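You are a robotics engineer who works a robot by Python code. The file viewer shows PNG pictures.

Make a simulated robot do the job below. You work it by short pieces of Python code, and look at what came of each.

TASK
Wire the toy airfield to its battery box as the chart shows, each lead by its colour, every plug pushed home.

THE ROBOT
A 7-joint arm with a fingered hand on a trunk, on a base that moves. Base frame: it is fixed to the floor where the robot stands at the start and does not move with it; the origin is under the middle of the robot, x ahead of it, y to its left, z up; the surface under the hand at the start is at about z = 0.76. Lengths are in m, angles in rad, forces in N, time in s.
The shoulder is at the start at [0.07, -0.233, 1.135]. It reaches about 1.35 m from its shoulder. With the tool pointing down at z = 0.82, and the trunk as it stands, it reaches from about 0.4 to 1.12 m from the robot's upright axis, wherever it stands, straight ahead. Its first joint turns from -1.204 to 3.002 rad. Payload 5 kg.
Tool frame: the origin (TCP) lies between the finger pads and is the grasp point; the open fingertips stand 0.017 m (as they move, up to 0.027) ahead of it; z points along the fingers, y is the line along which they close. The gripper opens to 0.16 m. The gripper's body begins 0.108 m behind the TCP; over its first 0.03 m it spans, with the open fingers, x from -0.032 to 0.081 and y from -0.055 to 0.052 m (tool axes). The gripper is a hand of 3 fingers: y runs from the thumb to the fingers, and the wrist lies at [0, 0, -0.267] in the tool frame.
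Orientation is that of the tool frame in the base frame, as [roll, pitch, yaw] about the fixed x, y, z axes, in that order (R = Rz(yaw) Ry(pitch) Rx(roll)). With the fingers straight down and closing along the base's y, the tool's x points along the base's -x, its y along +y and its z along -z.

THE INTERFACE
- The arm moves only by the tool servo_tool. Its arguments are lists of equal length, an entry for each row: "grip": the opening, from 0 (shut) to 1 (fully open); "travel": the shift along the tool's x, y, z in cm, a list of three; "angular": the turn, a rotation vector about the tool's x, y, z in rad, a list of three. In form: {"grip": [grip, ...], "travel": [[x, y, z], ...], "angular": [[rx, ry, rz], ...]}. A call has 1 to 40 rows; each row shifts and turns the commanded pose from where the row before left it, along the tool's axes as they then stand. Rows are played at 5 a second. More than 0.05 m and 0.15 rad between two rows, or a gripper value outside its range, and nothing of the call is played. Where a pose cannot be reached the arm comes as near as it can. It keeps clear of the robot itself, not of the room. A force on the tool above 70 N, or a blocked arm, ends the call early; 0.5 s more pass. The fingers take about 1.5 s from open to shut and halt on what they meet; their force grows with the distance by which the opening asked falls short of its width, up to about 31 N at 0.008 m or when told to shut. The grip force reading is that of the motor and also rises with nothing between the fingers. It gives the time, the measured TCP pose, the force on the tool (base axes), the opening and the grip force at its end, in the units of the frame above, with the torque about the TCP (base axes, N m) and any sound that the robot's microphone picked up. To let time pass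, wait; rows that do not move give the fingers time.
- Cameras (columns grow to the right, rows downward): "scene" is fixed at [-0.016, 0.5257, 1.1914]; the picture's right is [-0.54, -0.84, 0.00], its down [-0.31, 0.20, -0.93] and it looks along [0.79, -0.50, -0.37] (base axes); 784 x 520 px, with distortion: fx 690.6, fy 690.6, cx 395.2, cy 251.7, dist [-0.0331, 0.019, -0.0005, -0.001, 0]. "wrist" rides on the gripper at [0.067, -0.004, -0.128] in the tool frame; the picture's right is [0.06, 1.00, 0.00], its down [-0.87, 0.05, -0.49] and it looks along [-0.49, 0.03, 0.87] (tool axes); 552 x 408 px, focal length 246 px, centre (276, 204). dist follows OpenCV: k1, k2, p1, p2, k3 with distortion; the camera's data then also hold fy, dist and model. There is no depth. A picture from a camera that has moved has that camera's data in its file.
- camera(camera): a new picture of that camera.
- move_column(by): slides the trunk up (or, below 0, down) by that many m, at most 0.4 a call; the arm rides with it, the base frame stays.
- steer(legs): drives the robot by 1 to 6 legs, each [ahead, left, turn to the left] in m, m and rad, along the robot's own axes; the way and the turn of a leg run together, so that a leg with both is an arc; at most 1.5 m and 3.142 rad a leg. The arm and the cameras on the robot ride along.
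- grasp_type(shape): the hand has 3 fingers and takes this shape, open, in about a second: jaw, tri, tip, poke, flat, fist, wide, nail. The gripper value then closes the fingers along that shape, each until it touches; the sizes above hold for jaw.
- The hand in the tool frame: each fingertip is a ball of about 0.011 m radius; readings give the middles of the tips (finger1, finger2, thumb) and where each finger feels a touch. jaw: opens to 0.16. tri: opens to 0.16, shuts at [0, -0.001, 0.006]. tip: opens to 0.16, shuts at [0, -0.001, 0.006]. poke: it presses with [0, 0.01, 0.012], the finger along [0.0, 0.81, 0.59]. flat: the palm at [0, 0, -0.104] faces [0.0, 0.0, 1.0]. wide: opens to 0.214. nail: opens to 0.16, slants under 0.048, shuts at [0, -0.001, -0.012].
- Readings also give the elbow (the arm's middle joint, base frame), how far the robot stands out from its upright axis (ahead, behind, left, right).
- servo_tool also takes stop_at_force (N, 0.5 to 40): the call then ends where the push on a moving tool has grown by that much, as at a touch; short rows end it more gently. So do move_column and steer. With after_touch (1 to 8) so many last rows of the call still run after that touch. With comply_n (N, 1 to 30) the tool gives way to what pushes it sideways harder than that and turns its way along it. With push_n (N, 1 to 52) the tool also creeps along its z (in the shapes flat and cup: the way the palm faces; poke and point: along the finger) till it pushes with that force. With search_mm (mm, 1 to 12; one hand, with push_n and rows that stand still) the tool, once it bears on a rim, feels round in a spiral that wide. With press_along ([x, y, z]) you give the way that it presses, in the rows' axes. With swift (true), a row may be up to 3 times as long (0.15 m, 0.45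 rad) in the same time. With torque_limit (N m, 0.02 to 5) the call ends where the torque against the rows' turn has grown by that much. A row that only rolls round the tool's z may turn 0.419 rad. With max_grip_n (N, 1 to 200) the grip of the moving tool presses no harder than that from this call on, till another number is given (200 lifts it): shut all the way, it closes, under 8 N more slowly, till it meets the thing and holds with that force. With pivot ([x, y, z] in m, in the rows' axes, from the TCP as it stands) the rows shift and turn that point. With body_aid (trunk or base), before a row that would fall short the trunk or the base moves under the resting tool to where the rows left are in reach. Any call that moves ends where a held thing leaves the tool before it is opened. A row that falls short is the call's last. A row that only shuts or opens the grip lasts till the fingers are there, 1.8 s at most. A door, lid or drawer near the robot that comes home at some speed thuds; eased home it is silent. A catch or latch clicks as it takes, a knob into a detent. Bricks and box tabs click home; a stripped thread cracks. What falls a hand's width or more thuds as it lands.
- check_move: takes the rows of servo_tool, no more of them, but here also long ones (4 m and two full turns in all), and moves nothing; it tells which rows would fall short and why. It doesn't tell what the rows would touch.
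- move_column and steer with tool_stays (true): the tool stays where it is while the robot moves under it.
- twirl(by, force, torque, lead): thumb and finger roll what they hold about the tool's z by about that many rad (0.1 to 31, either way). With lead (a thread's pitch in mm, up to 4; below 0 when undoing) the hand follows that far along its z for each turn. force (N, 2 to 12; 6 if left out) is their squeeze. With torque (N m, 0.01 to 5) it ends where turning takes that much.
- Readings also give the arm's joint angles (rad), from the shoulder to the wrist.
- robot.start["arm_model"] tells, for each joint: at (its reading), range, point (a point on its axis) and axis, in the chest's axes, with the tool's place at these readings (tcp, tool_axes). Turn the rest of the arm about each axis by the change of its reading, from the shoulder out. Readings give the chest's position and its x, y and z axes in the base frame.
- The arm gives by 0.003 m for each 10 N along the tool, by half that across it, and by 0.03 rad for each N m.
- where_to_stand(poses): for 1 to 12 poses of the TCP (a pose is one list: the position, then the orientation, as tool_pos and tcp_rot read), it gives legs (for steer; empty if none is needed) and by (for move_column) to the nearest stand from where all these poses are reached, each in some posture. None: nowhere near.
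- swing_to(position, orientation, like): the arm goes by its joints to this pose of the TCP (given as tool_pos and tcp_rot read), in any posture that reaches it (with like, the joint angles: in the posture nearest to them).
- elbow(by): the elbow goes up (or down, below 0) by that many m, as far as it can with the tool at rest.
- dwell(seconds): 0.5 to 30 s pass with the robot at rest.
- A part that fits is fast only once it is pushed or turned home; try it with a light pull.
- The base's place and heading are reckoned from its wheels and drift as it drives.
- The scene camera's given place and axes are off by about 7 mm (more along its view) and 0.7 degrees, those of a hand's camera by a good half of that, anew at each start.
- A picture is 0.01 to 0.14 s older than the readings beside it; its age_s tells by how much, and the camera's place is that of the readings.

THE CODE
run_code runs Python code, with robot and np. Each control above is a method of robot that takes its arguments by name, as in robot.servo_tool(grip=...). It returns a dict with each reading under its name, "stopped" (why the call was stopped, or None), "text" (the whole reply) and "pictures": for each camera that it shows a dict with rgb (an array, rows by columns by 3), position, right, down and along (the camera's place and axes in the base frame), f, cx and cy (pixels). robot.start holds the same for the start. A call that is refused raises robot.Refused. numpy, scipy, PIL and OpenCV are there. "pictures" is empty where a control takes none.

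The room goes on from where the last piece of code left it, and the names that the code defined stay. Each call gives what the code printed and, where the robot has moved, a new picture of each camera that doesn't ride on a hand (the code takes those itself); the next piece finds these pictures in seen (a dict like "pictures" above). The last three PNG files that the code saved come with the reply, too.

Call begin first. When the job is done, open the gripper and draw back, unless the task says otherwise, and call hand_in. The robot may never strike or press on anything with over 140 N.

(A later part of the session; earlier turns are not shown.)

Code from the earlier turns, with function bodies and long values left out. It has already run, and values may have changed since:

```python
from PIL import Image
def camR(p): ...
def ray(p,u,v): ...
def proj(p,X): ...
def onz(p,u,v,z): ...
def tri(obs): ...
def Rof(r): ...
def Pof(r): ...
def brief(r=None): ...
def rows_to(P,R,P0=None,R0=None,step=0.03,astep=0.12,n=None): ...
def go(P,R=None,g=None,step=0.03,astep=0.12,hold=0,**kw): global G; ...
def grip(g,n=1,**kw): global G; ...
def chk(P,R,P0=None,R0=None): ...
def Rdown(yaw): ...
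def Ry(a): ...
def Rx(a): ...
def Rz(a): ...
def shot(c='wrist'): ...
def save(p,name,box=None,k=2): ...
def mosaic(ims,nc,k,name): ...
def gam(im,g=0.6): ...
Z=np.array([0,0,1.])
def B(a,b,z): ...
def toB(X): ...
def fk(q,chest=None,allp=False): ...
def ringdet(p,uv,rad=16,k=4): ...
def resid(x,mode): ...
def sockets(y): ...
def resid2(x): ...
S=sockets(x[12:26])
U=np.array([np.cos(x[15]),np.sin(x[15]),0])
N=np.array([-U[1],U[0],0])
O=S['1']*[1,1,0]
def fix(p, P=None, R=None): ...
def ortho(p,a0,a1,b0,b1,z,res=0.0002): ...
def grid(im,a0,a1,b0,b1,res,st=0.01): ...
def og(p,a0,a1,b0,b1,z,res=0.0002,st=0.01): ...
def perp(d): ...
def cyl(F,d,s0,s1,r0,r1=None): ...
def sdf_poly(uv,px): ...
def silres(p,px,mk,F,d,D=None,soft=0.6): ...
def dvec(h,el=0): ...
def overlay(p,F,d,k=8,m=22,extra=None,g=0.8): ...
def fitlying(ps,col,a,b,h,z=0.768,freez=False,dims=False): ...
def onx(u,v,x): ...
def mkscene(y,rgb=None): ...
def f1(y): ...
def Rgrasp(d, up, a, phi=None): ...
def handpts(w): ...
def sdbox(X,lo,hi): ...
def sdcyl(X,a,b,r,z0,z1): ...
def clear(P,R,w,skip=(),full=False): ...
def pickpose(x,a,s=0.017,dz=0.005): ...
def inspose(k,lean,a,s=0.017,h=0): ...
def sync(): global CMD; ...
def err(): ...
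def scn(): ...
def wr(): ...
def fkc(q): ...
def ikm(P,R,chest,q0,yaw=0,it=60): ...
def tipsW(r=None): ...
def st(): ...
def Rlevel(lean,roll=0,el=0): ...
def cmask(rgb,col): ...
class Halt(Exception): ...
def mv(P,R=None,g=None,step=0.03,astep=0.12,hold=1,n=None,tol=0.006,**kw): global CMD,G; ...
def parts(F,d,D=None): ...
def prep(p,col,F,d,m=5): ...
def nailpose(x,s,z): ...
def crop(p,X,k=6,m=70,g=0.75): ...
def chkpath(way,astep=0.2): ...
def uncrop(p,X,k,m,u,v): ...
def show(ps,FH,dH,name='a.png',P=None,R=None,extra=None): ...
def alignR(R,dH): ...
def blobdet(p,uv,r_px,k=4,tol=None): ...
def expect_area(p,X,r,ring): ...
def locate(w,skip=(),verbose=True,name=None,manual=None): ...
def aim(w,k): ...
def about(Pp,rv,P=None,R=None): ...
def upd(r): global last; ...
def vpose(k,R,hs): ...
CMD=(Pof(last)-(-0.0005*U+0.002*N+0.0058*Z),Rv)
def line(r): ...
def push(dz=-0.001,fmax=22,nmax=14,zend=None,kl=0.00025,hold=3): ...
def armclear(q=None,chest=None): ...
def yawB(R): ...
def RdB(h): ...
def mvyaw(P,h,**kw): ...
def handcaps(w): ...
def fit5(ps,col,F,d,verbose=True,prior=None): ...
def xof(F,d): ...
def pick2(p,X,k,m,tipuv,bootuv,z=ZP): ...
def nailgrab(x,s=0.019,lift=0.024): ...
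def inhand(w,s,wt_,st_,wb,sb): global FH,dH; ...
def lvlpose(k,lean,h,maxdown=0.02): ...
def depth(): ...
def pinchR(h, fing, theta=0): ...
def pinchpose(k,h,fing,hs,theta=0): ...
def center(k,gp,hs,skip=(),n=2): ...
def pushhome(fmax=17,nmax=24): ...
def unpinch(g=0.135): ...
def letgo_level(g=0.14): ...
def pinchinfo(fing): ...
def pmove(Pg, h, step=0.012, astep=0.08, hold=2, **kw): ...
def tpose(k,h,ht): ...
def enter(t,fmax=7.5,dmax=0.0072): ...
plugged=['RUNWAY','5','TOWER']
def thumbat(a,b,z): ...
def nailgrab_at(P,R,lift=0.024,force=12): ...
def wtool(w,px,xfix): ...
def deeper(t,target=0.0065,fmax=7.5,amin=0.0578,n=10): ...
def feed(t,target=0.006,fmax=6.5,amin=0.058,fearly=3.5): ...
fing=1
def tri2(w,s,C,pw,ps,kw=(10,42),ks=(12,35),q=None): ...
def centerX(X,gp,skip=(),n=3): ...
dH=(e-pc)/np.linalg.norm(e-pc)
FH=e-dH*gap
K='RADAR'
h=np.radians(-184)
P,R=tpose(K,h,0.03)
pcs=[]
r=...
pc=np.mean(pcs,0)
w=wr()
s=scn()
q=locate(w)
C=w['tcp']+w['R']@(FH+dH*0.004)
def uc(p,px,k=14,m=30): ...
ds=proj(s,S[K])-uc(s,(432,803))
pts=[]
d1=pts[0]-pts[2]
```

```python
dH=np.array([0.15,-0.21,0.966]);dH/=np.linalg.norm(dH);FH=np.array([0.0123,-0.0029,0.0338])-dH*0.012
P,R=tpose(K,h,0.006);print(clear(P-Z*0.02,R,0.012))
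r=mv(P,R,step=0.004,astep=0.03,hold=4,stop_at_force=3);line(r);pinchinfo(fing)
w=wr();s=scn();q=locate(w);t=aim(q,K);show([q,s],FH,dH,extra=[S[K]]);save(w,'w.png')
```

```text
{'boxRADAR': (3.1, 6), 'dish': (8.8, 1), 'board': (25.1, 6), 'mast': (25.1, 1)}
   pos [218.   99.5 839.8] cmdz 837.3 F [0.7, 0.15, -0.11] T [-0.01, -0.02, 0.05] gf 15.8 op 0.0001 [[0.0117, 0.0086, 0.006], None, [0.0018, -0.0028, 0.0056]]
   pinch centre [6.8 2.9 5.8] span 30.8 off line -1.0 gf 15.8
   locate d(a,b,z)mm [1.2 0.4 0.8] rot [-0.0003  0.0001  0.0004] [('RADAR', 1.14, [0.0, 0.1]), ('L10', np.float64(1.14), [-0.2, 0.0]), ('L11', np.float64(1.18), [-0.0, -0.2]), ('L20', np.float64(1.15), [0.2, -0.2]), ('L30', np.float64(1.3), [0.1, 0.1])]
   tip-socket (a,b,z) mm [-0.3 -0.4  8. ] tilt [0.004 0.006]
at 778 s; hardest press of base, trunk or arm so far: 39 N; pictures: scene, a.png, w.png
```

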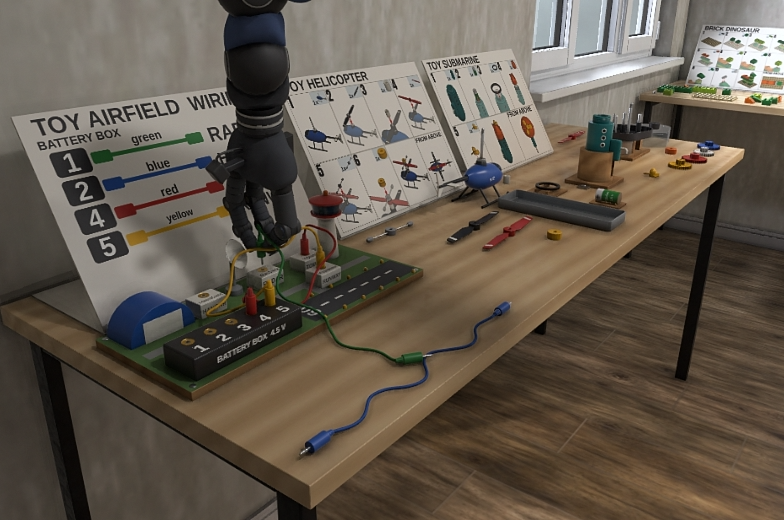

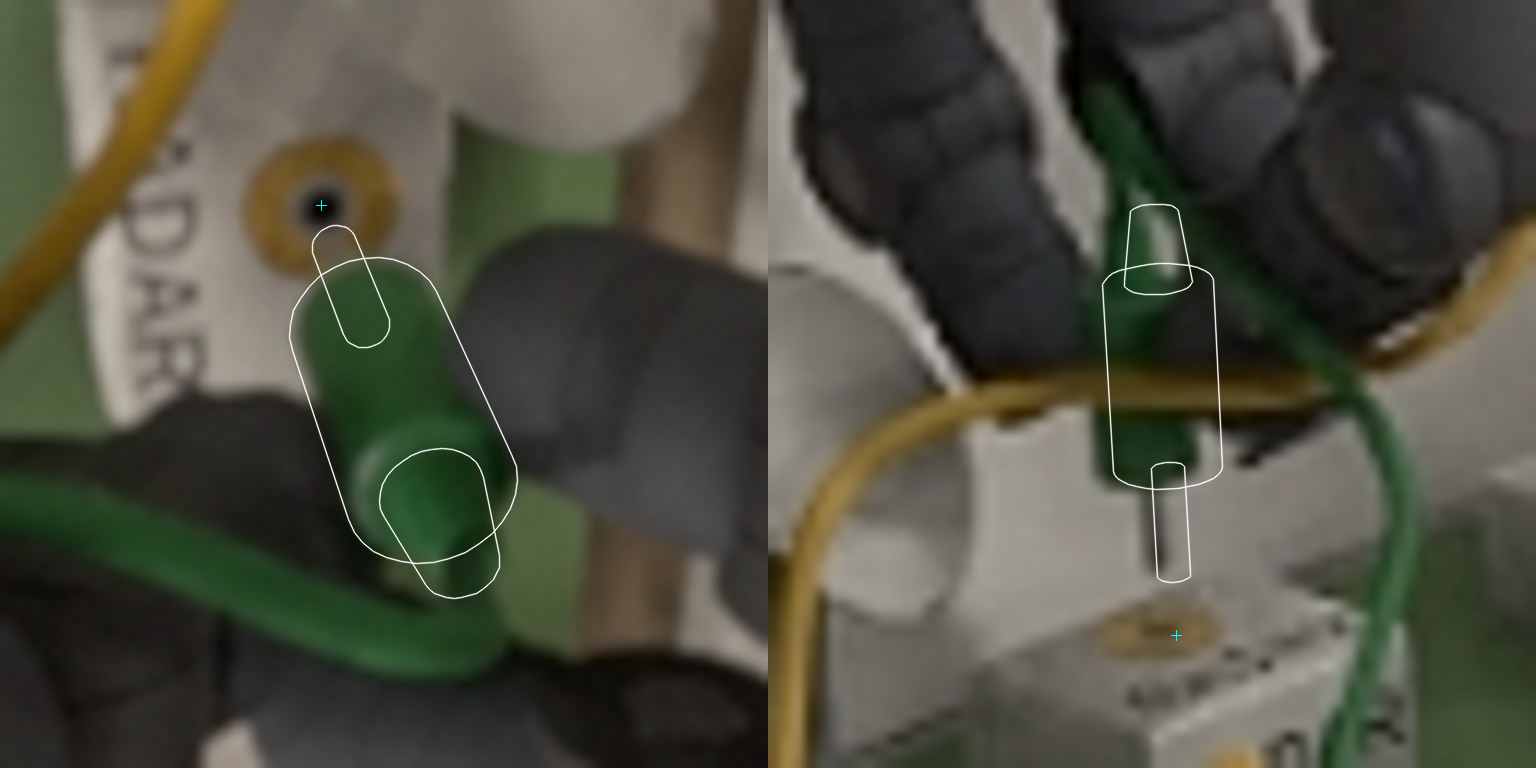

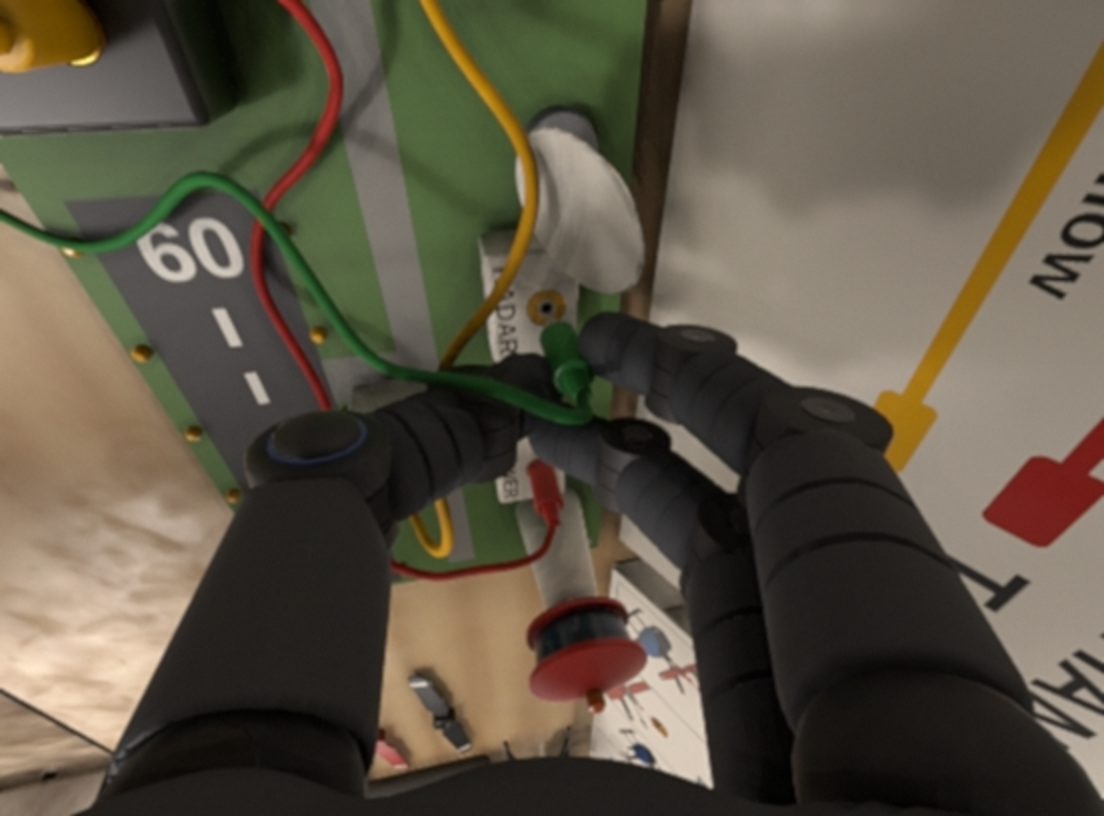

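```python
mv(CMD[0]-t+Z*0.0025,step=0.002,hold=3)
w=wr();q=locate(w);t=aim(q,K)
feed(t,0.005,fmax=5,amin=0,fearly=3)
pinchinfo(fing)
w=wr();s=scn();q=locate(w,skip=[K]);t=aim(q,K);show([q,s],FH,dH,extra=[S[K]])
```

```text
locate d(a,b,z)mm [ 1.  -0.1 -0.2] rot [-0.001   0.0003  0.0028] [('RADAR', 1.06, [0.0, 0.3]), ('L10', np.float64(1.14), [-0.0, -0.1]), ('L11', np.float64(1.12), [-0.1, -0.5]), ('L20', np.float64(1.17), [0.1, -0.2]), ('L30', np.float64(1.32), [-0.0, -0.1])]
   tip-socket (a,b,z) mm [0.  0.  3.2] tilt [0.005 0.007]
   depth -2.3 F [-0.26, 0.09, 0.26] gf 16.1 arm 0.3335
   depth -1.3 F [-0.01, 0.01, 0.3] gf 16.0 arm 0.3328
   depth -0.2 F [-0.03, 0.36, -0.03] gf 15.9 arm 0.3316
   depth 0.8 F [0.52, -0.06, 0.05] gf 15.6 arm 0.3316
   depth 1.5 F [0.13, -0.05, 0.86] gf 16.1 arm 0.3296
   depth 2.4 F [0.31, -0.12, 1.08] gf 15.9 arm 0.3283
   depth 3.0 F [-0.17, -0.06, 2.1] gf 16.5 arm 0.3278
   depth 3.8 F [-0.13, -0.27, 2.74] gf 16.2 arm 0.328
   depth 4.2 F [-0.03, -0.27, 4.15] gf 16.3 arm 0.3268
   depth 5.9 F [-0.29, -0.1, 2.42] gf 15.8 arm 0.3252
   pinch centre [7.2 4.1 5.4] span 29.7 off line -1.0 gf 15.8
   locate d(a,b,z)mm [1.6 0.9 0.5] rot [ 0.0004 -0.0009  0.0015] [('L01', np.float64(1.43), [2.3, 0.8]), ('L10', np.float64(1.14), [-0.5, -0.2]), ('L11', np.float64(1.06), [-0.3, -0.4]), ('L20', np.float64(1.15), [0.3, -0.2]), ('L30', np.float64(1.19), [-0.4, 0.3])]
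   tip-socket (a,b,z) mm [ 0.3  0.5 -6.9] tilt [0.005 0.006]
at 788 s; hardest press of base, trunk or arm so far: 39 N; pictures: scene, a.png
```

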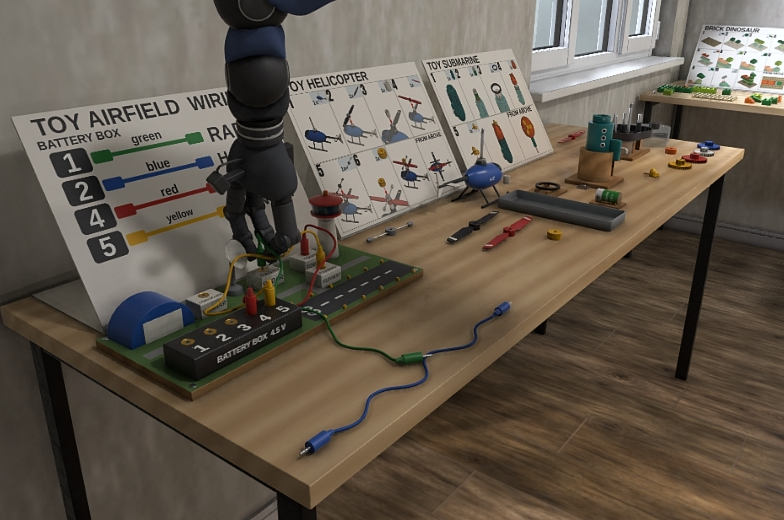

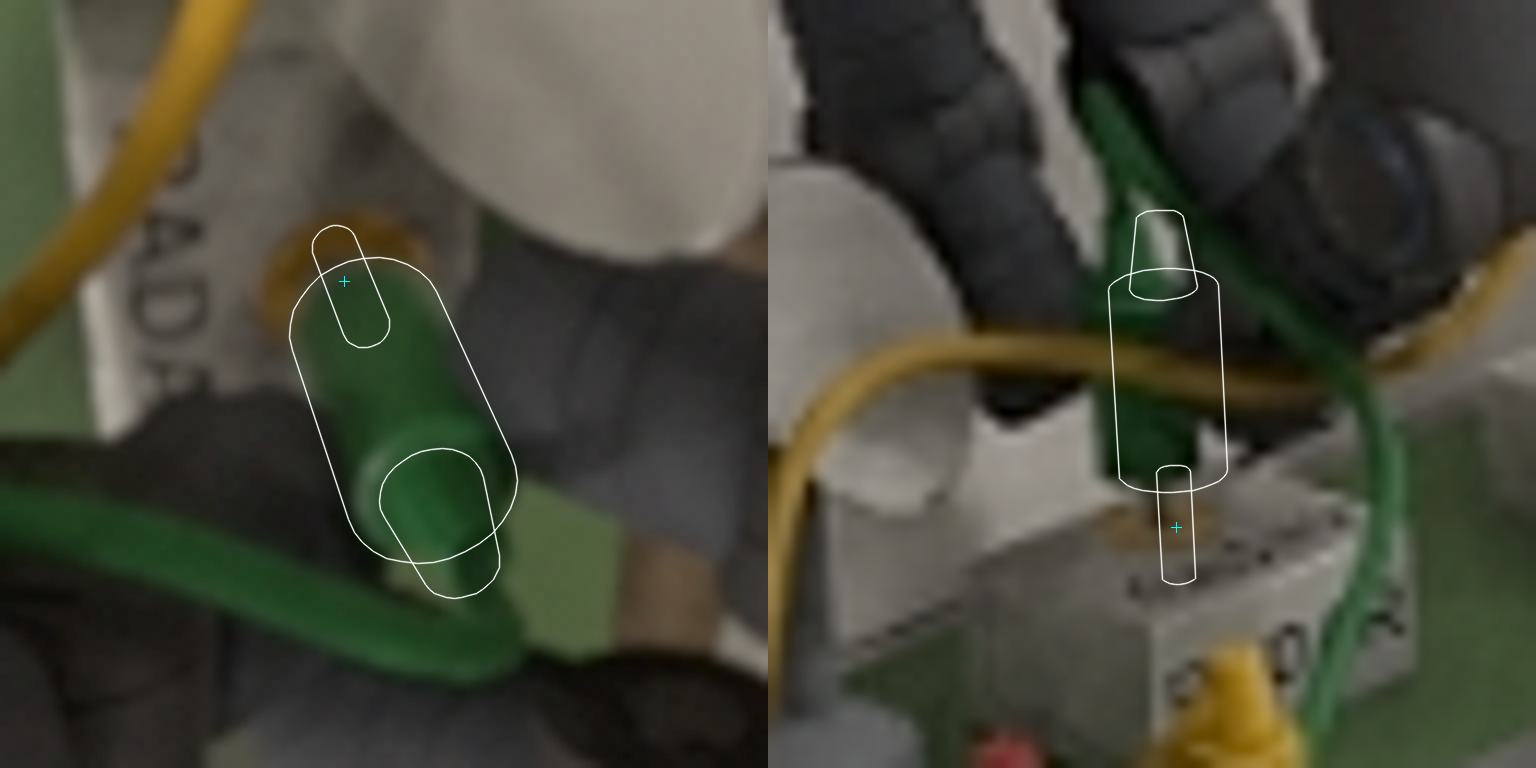

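```python
r=grip(0,3,max_grip_n=23);line(r);pinchinfo(fing)
sn=pushhome();print('snapped',sn)
```

```text
pos [217.6 100.6 824.4] cmdz 821.8 F [-0.31, -0.28, 2.37] T [0.04, 0.05, -0.02] gf 23.3 op 0.0001 [[0.0123, 0.0105, 0.0058], None, [0.0009, -0.0018, 0.0054]]
   pinch centre [6.6 4.4 5.6] span 28.8 off line -1.2 gf 23.3
   pos [217.5 100.6 823.4] cmdz 820.8 F [-0.26, -0.39, 3.81] T [0.04, 0.03, -0.02] gf 23.7 op 0.0001 [[0.0117, 0.0095, 0.0065], None, [0.0015, -0.0014, 0.0049]]
   pos [217.5 100.7 823.3] cmdz 819.8 F [-0.71, -0.79, 5.66] T [0.07, 0.0, 0.01] gf 22.7 op 0.0001 [[0.0119, 0.009, 0.0061], None, [0.001, -0.0018, 0.0054]]
   pos [219.8  99.7 821.8] cmdz 818.8 F [-0.08, 0.55, 6.48] T [0.13, -0.04, 0.04] gf 23.1 op 0.0001 [[0.0125, 0.0095, 0.0065], None, [0.0015, -0.0006, 0.0047]]
   pos [219.7  99.9 821.5] cmdz 817.8 F [-1.06, -0.13, 7.55] T [0.06, -0.01, 0.0] gf 22.9 op 0.0001 [[0.0116, 0.0098, 0.006], None, [0.0012, -0.0012, 0.0046]]
   pos [217.6 100.4 820.8] cmdz 816.8 F [0.2, 0.26, 8.03] T [0.09, -0.07, 0.0] gf 22.9 op 0.0001 [[0.0118, 0.0101, 0.0068], None, [0.001, -0.0012, 0.0048]]
   pos [217.8 100.6 820.4] cmdz 815.8 F [-0.41, -0.22, 9.73] T [0.07, -0.02, -0.02] gf 23.6 op 0.0001 [[0.0112, 0.0096, 0.0062], None, [0.0014, -0.0012, 0.0052]]
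   pos [217.8 100.6 820.4] cmdz 814.8 F [-0.93, -1.18, 9.81] T [0.1, -0.04, -0.01] gf 22.6 op 0.0001 [[0.0123, 0.0097, 0.0062], None, [0.001, -0.0008, 0.0051]]
   pos [218.6  99.9 820.5] cmdz 813.8 F [-0.82, -1.51, 12.46] T [0.12, -0.06, -0.03] gf 23.2 op 0.0001 [[0.0124, 0.0099, 0.0051], None, [0.0004, -0.0006, 0.0051]]
  !! heard: snap
   pos [218.2  99.8 817.1] cmdz 812.8 F [0.79, -0.66, 9.05] T [0.08, -0.06, 0.0] gf 23.0 op 0.0001 [[0.0119, 0.0104, 0.0061], None, [0.0001, -0.0009, 0.0047]]
   pos [218.  100.  816.2] cmdz 811.8 F [-0.14, -0.77, 9.03] T [0.1, -0.1, 0.01] gf 23.0 op 0.0001 [[0.0118, 0.0105, 0.0062], None, [0.001, -0.0005, 0.0055]]
   pos [218.2  99.7 815.8] cmdz 810.8 F [0.04, 0.1, 10.32] T [0.11, -0.07, -0.02] gf 23.0 op 0.0001 [[0.0115, 0.0089, 0.0052], None, [0.0004, -0.0007, 0.005]]
   pos [218.3  99.7 815.7] cmdz 809.8 F [0.11, -0.21, 10.52] T [0.12, -0.04, -0.01] gf 22.8 op 0.0001 [[0.0117, 0.0102, 0.0065], None, [0.0006, -0.0013, 0.0053]]
   pos [218.4 100.2 815.4] cmdz 808.8 F [0.07, 0.1, 12.82] T [0.14, -0.06, -0.02] gf 23.2 op 0.0001 [[0.0125, 0.0099, 0.0062], None, [0.0012, -0.0007, 0.005]]
   pos [218.4 100.2 815. ] cmdz 807.8 F [-1.5, -2.19, 15.43] T [0.13, -0.04, 0.02] gf 23.1 op 0.0001 [[0.0112, 0.0105, 0.0056], None, [0.0007, -0.001, 0.006]]
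   pos [218.7  99.6 814.7] cmdz 806.8 F [-1.06, -0.56, 17.56] T [0.15, -0.09, 0.03] gf 23.3 op 0.0001 [[0.0114, 0.0099, 0.0054], None, [0.0013, -0.0014, 0.0037]]
snapped True
at 803 s; hardest press of base, trunk or arm so far: 39 N; pictures: scene
```

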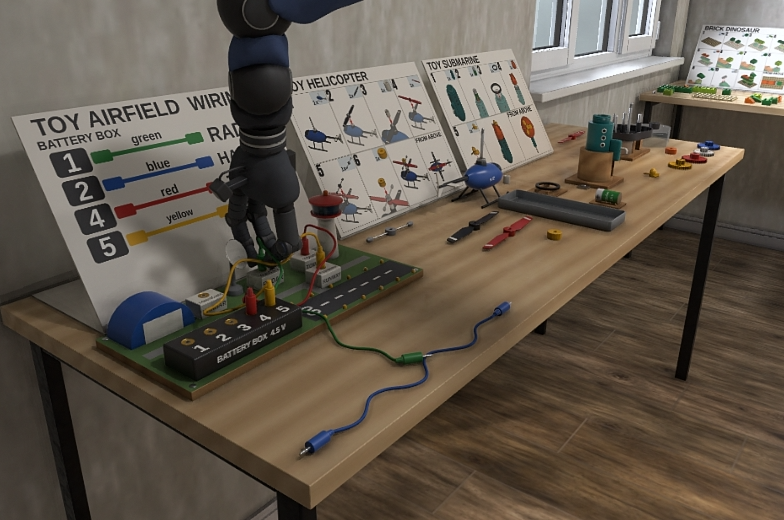

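```python
unpinch(0.11)
r=mv(CMD[0]+Z*0.03,step=0.006,hold=1,stop_at_force=4);line(r)
w=wr();save(w,'w1.png')
r=mv(CMD[0]+Z*0.05,step=0.008,hold=2,stop_at_force=3);line(r)
plugged.append('RADAR')
w=wr();s=scn();save(w,'w.png');mosaic([crop(s,S['RADAR']+Z*0.02,12,35),crop(s,S['RADAR']+Z*0.02,6,70)],2,1,'a.png')
```

```text
pos [219.7  99.6 815.8] cmdz 814.2 F [0.61, 2.06, 0.94] T [0.06, -0.03, -0.02] gf 23.0 op 0.0001 [[0.0121, 0.0103, 0.0076], None, [0.0011, -0.0018, 0.0043]]
   pos [220.2  98.4 816. ] cmdz 814.2 F [0.8, 1.23, -0.2] T [-0.04, 0.02, 0.01] gf 0.1 op 0.0184 None
   pos [218.7  99.6 847.7] cmdz 844.2 F [-0.4, 0.3, -0.1] T [0.0, 0.02, -0.01] gf 0.2 op 0.0181 None
   pos [219.1 100.  894.8] cmdz 894.2 F [0.2, -0.26, -0.19] T [0.01, 0.0, 0.01] gf 0.1 op 0.0181 None
at 810 s; hardest press of base, trunk or arm so far: 39 N; pictures: scene, w1.png, w.png, a.png
```

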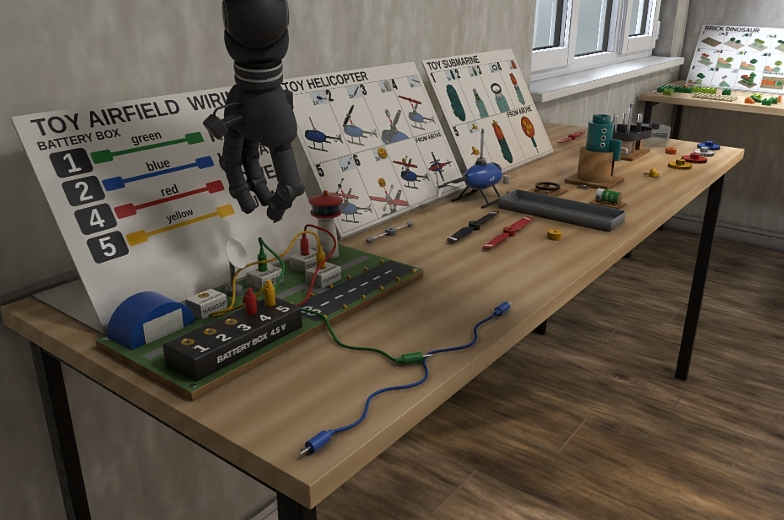

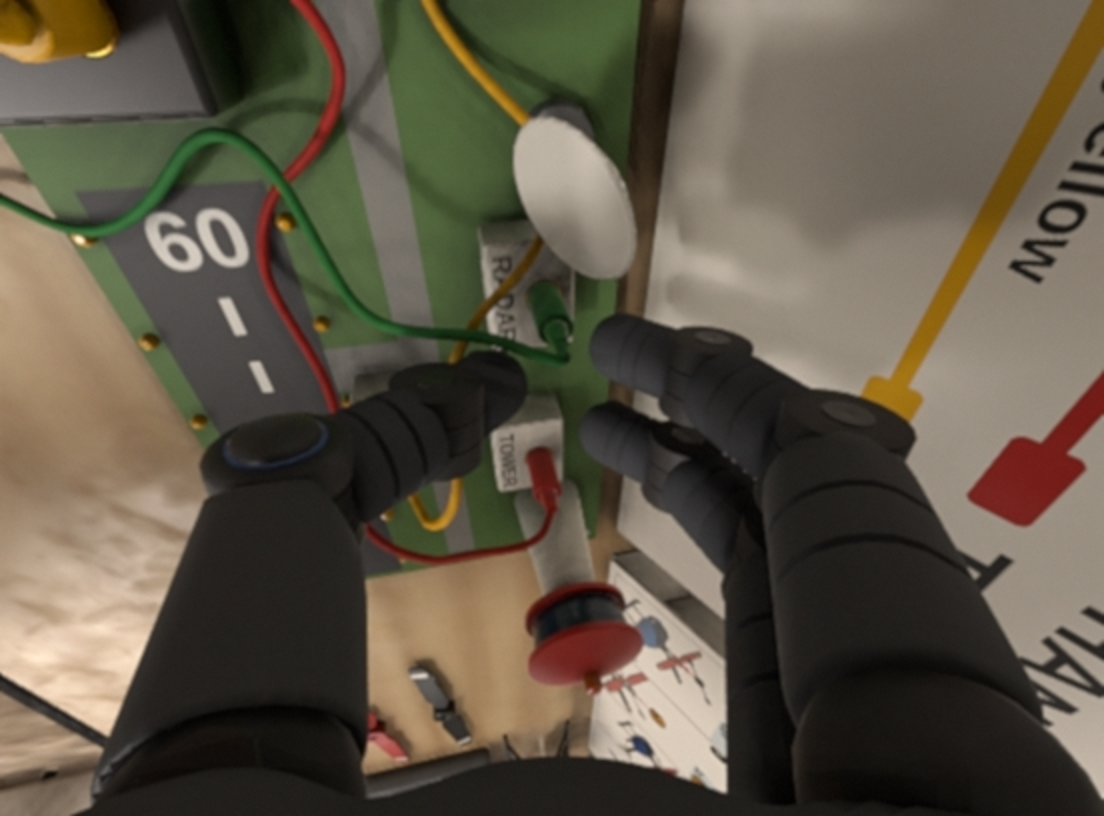

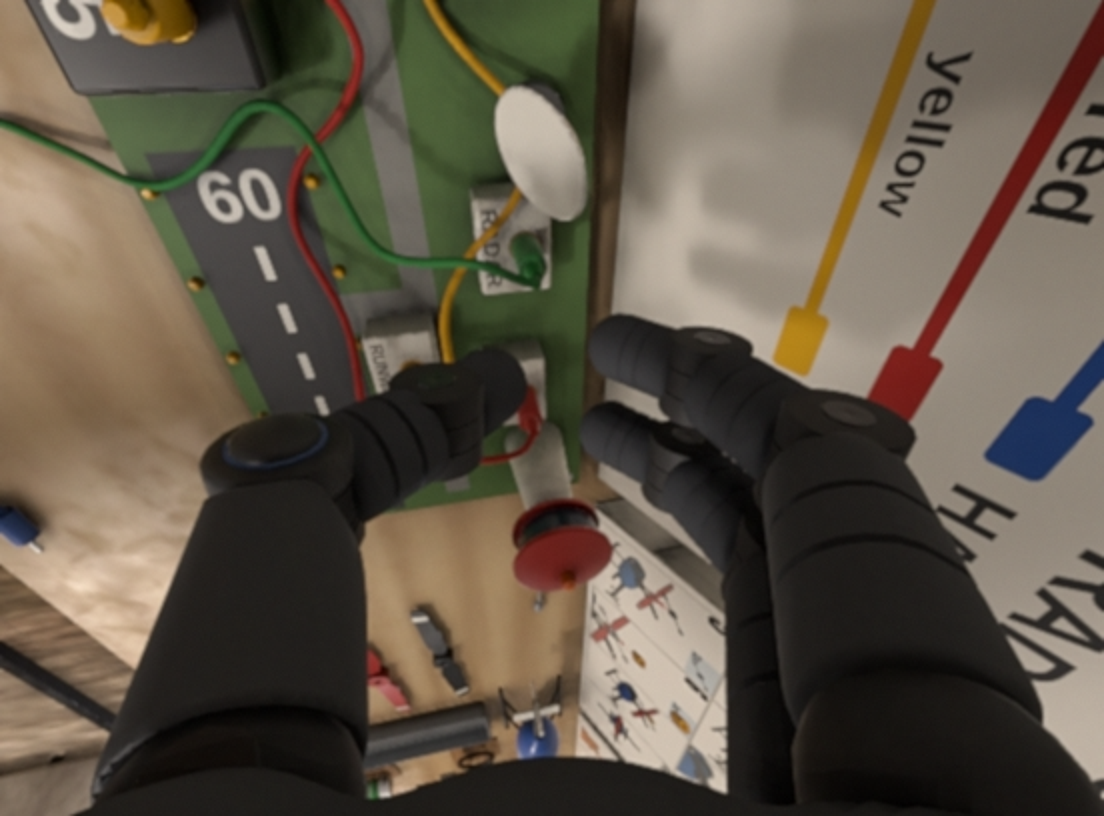

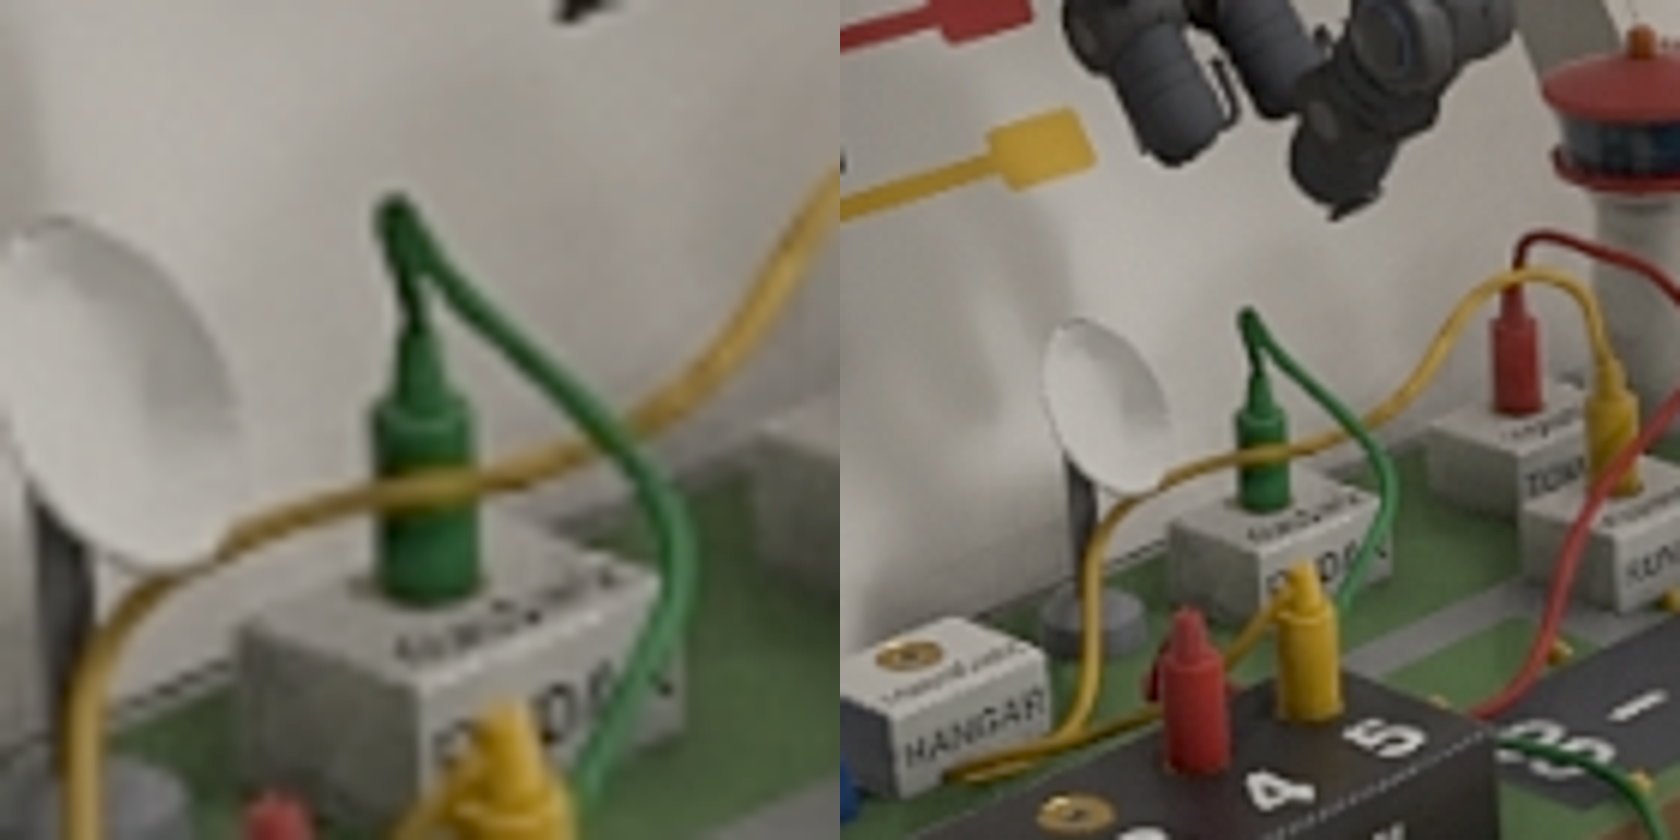

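```python
r=mv(B(.22,.04,.95),RdB(np.radians(-160)),step=0.02,hold=0)
mvyaw(B(.17,-.15,.90),np.radians(-20))
r=mv(CMD[0],hold=3)
w=wr();s=scn();save(w,'w.png')
Image.fromarray(np.array(og(w,0.10,0.42,-0.26,-0.02,0.763,0.0003,0.02))).save('a.png')
```

```text
at 817 s; hardest press of base, trunk or arm so far: 39 N; pictures: scene, w.png, a.png
```

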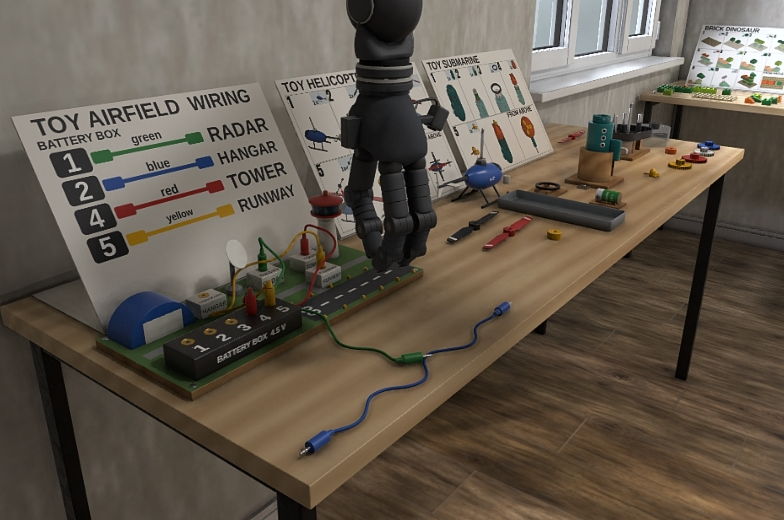

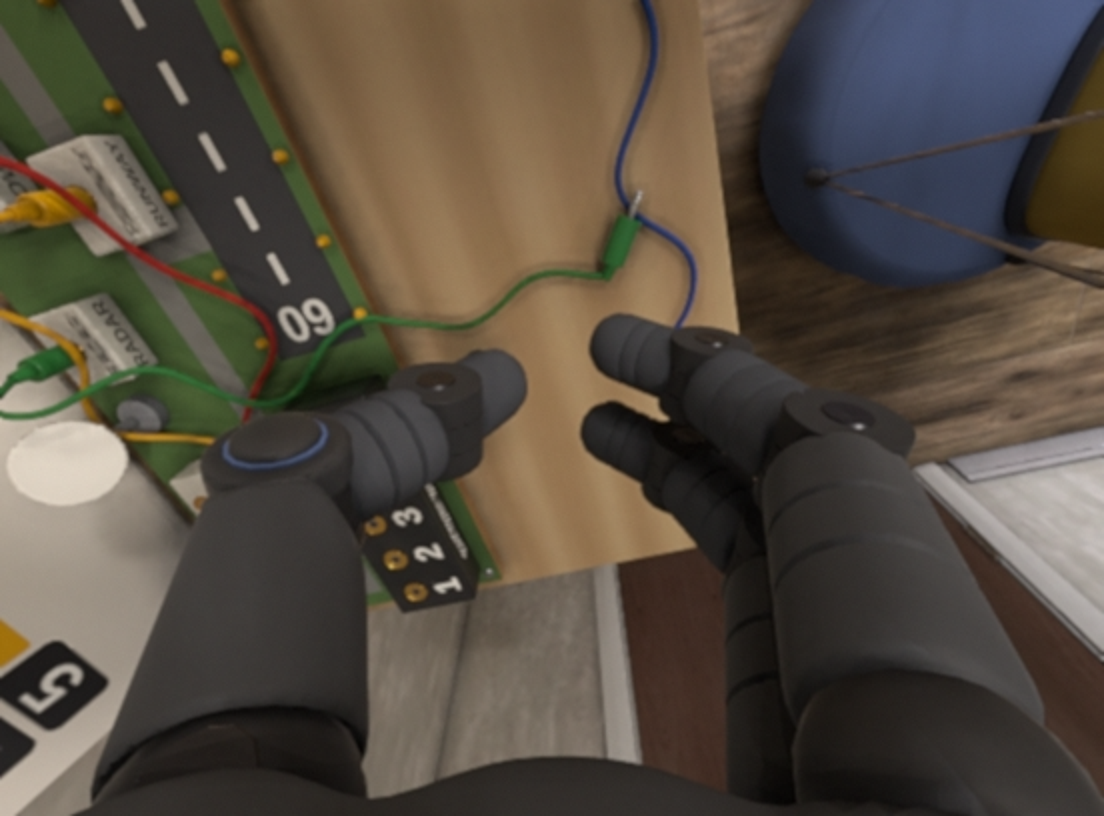

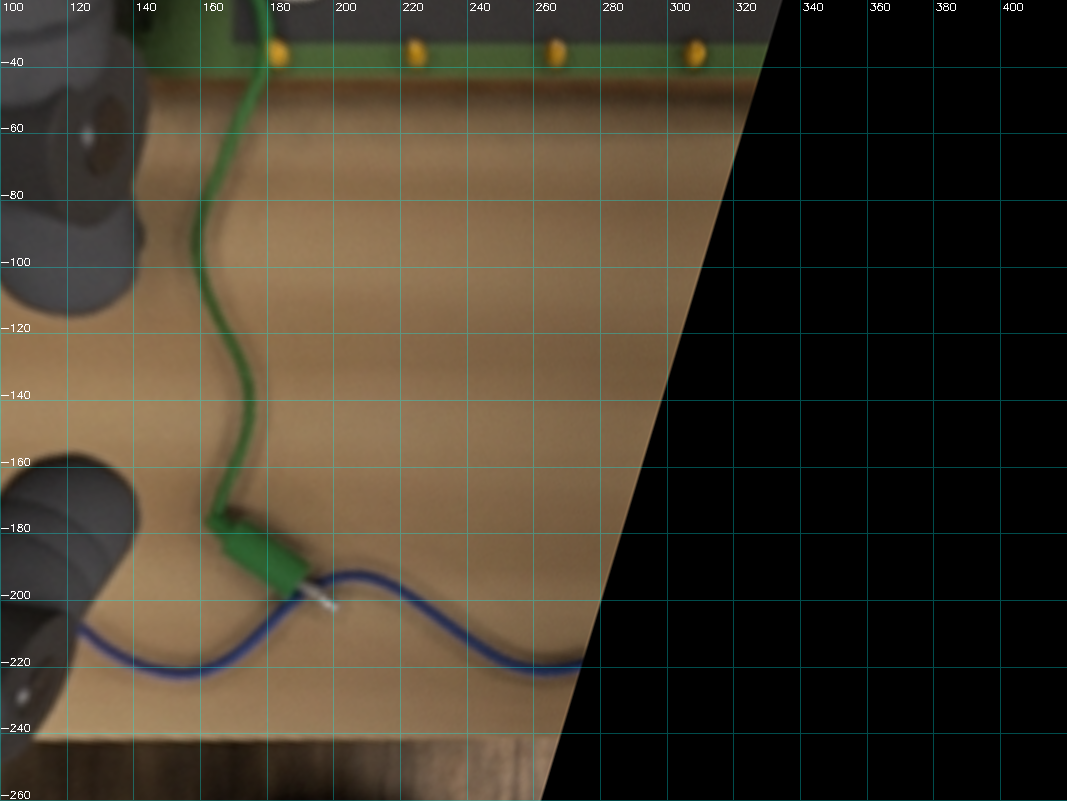

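```python
for pos in (B(.2,-.15,.85),B(.40,-.12,.85)):
    for hs_ in ([-100,-180,-195],[-100,-180,-205],[-100,-180,-220],[60,115],[60,130],[60,145],[60,160]):
        n,txt=chkpath([(pos,RdB(np.radians(h_))) for h_ in hs_],astep=0.15)
        print(toB(pos)[:2],hs_[-1],txt[:150])
print([j['range'] for j in robot.start['arm_model']['joints']] if 'joints' in robot.start['arm_model'] else robot.start['arm_model'].keys())
```

```text
[ 0.2  -0.15] -195 every row is in reach
[ 0.2  -0.15] -205 would fall short: row 22, 23 (row 22: joint 5, 7 at its end (1 is at the shoulder); short by 0.002 m and 0.052 rad; another posture of the arm reaches
[ 0.2  -0.15] -220 would fall short: row 23, 24, 25 (row 23: joint 5, 7 at its end (1 is at the shoulder); short by 0.001 m and 0.14 rad; another posture of the arm reac
[ 0.2  -0.15] 115 every row is in reach
[ 0.2  -0.15] 130 every row is in reach
[ 0.2  -0.15] 145 every row is in reach
[ 0.2  -0.15] 160 every row is in reach
[ 0.4  -0.12] -195 every row is in reach
[ 0.4  -0.12] -205 every row is in reach
[ 0.4  -0.12] -220 would fall short: row 25 (row 25: joint 5, 7 at its end (1 is at the shoulder); short by 0.001 m and 0.122 rad; another posture of the arm reaches the
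[ 0.4  -0.12] 115 every row is in reach
[ 0.4  -0.12] 130 every row is in reach
[ 0.4  -0.12] 145 every row is in reach
[ 0.4  -0.12] 160 would fall short: row 22 (row 22: joint 3, 7 at its end (1 is at the shoulder); short by 0.001 m and 0.14 rad; another posture of the arm reaches the 
dict_keys(['at', 'range', 'point', 'axis', 'slides', 'tcp', 'tool_axes'])
at 817 s; hardest press of base, trunk or arm so far: 39 N; pictures: scene
```

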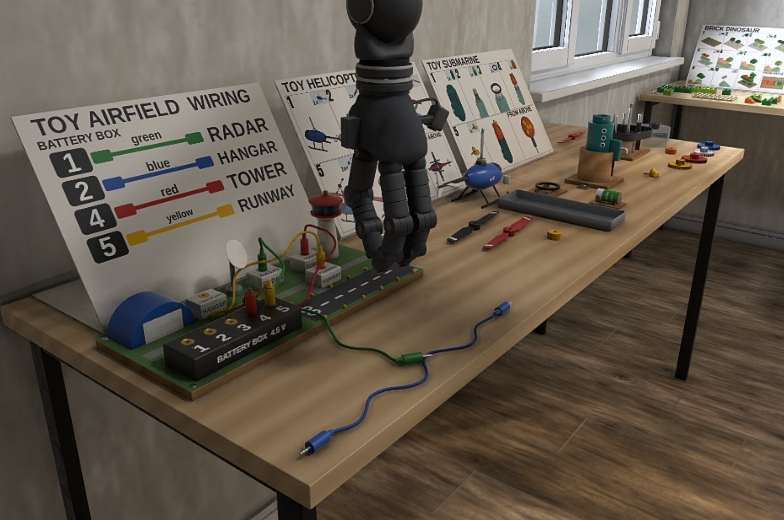

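```python
upd(robot.grasp_type(shape='nail'));grip(0.25,2);MODE='nail'
r=mv(B(.170,-.122,.80),RdB(np.radians(-90)),step=0.02,hold=2);line(r)
r=mv(B(.170,-.122,.772),step=0.006,hold=2,stop_at_force=4);line(r)
w=wr();save(w,'w.png');st()
```

```text
pos [ 170.1 -123.4  800.8] cmdz 800.0 F [-0.06, 0.29, -0.65] T [0.01, 0.03, 0.02] gf 0.0 op 0.0381 None
   pos [ 169.8 -123.4  772.5] cmdz 772.0 F [0.1, 0.05, -0.49] T [0.02, 0.02, -0.01] gf 0.0 op 0.0381 None
t 825.8 pos [0.65, 0.1507, 0.7725] rot [-3.139, 0.006, -2.774] F [-0.7, 0.4, -0.1] T [0.02, 0.02, -0.01] open 0.0381 gf 0.0 stop None
   tips [[0.0148, 0.0302, -0.0113], [-0.0148, 0.0302, -0.0101], [-0.0005, -0.0317, -0.0136]] q [1.669, -0.019, -2.201, 1.677, -0.937, 0.024, 1.311] {'mean force': [0.1, 0.05, -0.49], "joints allow a turn about the tool's z of": [1.92, -4.538], 'hardest press of base, trunk or arm so far': '39 N'}
   tipsB [[0.1396, -0.1384, 0.7836], [0.1394, -0.1088, 0.7826], [0.2014, -0.1228, 0.7862]]
at 826 s; hardest press of base, trunk or arm so far: 39 N; pictures: scene, w.png
```

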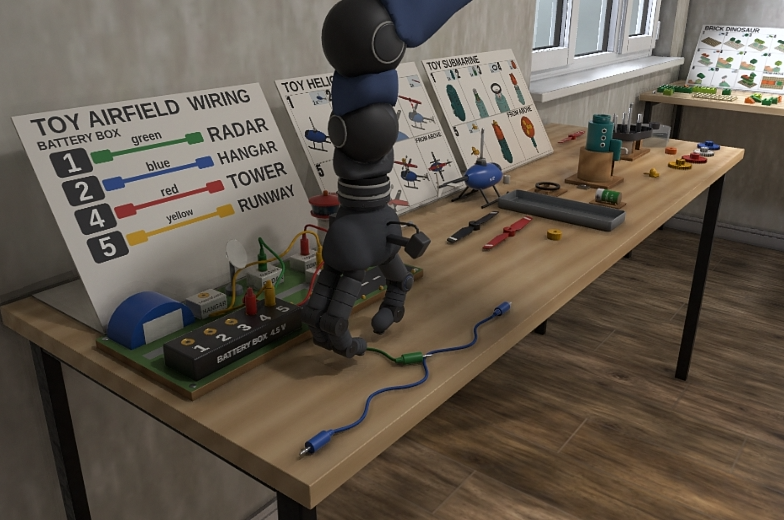

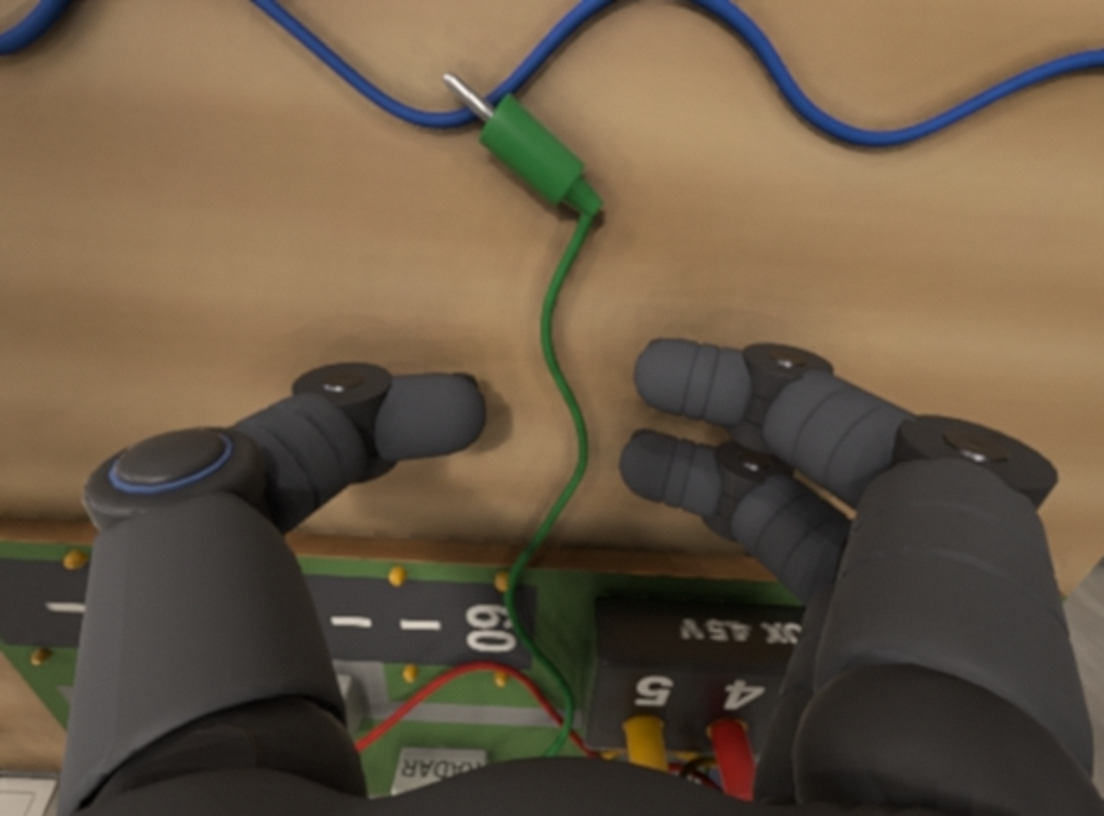

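```python
r=mv(CMD[0]-Z*0.016,step=0.0015,hold=0,stop_at_force=2);line(r)
r=mv(CMD[0]+U*0.05,step=0.005,hold=0,push_n=2);line(r)
w=wr();save(w,'w1.png')
```

```text
STOPPED stopped in row 11: the force on the tool changed by as much as was asked; the commanded po
   pos [ 170.1 -123.   758.8] cmdz 758.8 F [0.5, -0.2, 0.2] T [-0.01, -0.02, 0.0] gf 0.0 op 0.0395 None
   pos [ 219.  -123.6  758.2] cmdz 758.2 F [-0.4, 0.6, 1.4] T [0.03, -0.01, -0.04] gf 0.0 op 0.0402 [[0.0205, 0.0248, -0.001], None, None]
at 831 s; hardest press of base, trunk or arm so far: 39 N; pictures: scene, w1.png
```

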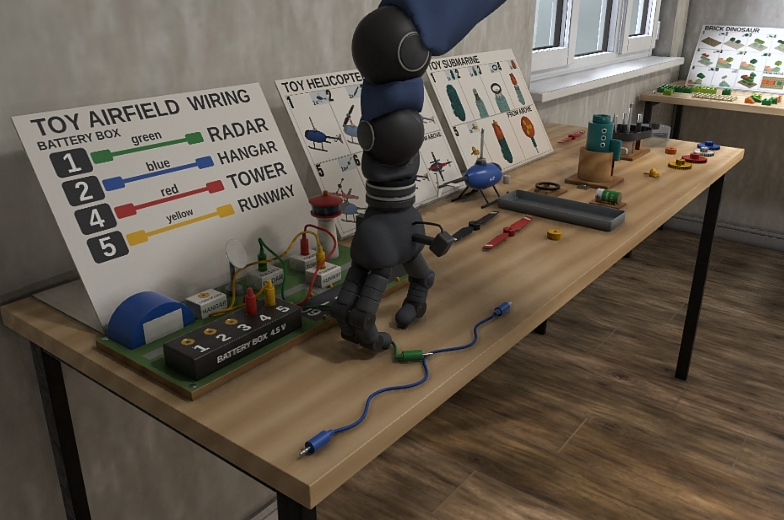

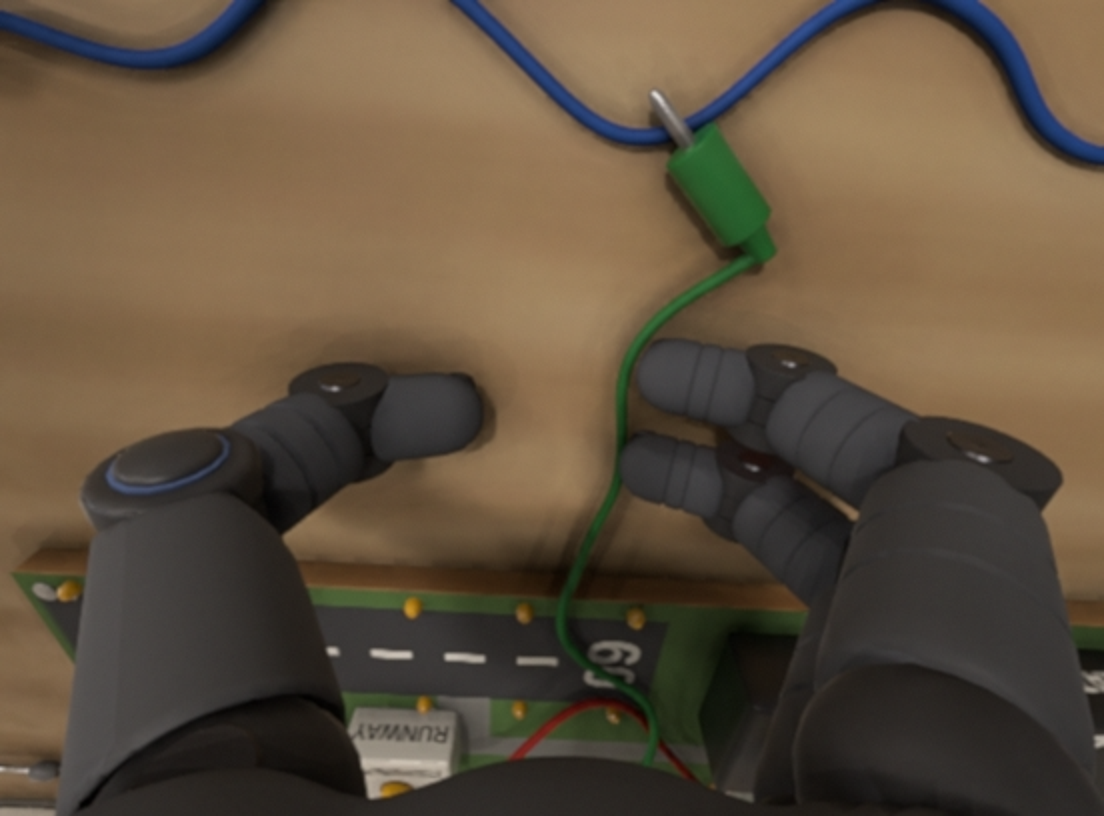

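```python
r=mv(CMD[0]+U*0.07+N*0.008,step=0.006,hold=0,push_n=2);line(r)
w=wr();save(w,'w1.png')
if np.linalg.norm(r['wrist_force'][:2])<3:
    r=mv(CMD[0]+U*0.07+N*0.004,step=0.006,hold=0,push_n=2);line(r)
    w=wr();save(w,'w2.png')
```

```text
pos [ 288.9 -116.8  759.6] cmdz 759.6 F [-0.1, 0.9, 2.8] T [0.06, 0.03, 0.04] gf 0.0 op 0.0398 None
   pos [ 357.5 -112.5  760.1] cmdz 760.1 F [-0.3, 0.9, 1.7] T [0.07, -0.04, 0.0] gf 0.1 op 0.0394 None
at 837 s; hardest press of base, trunk or arm so far: 39 N; pictures: scene, w1.png, w2.png
```

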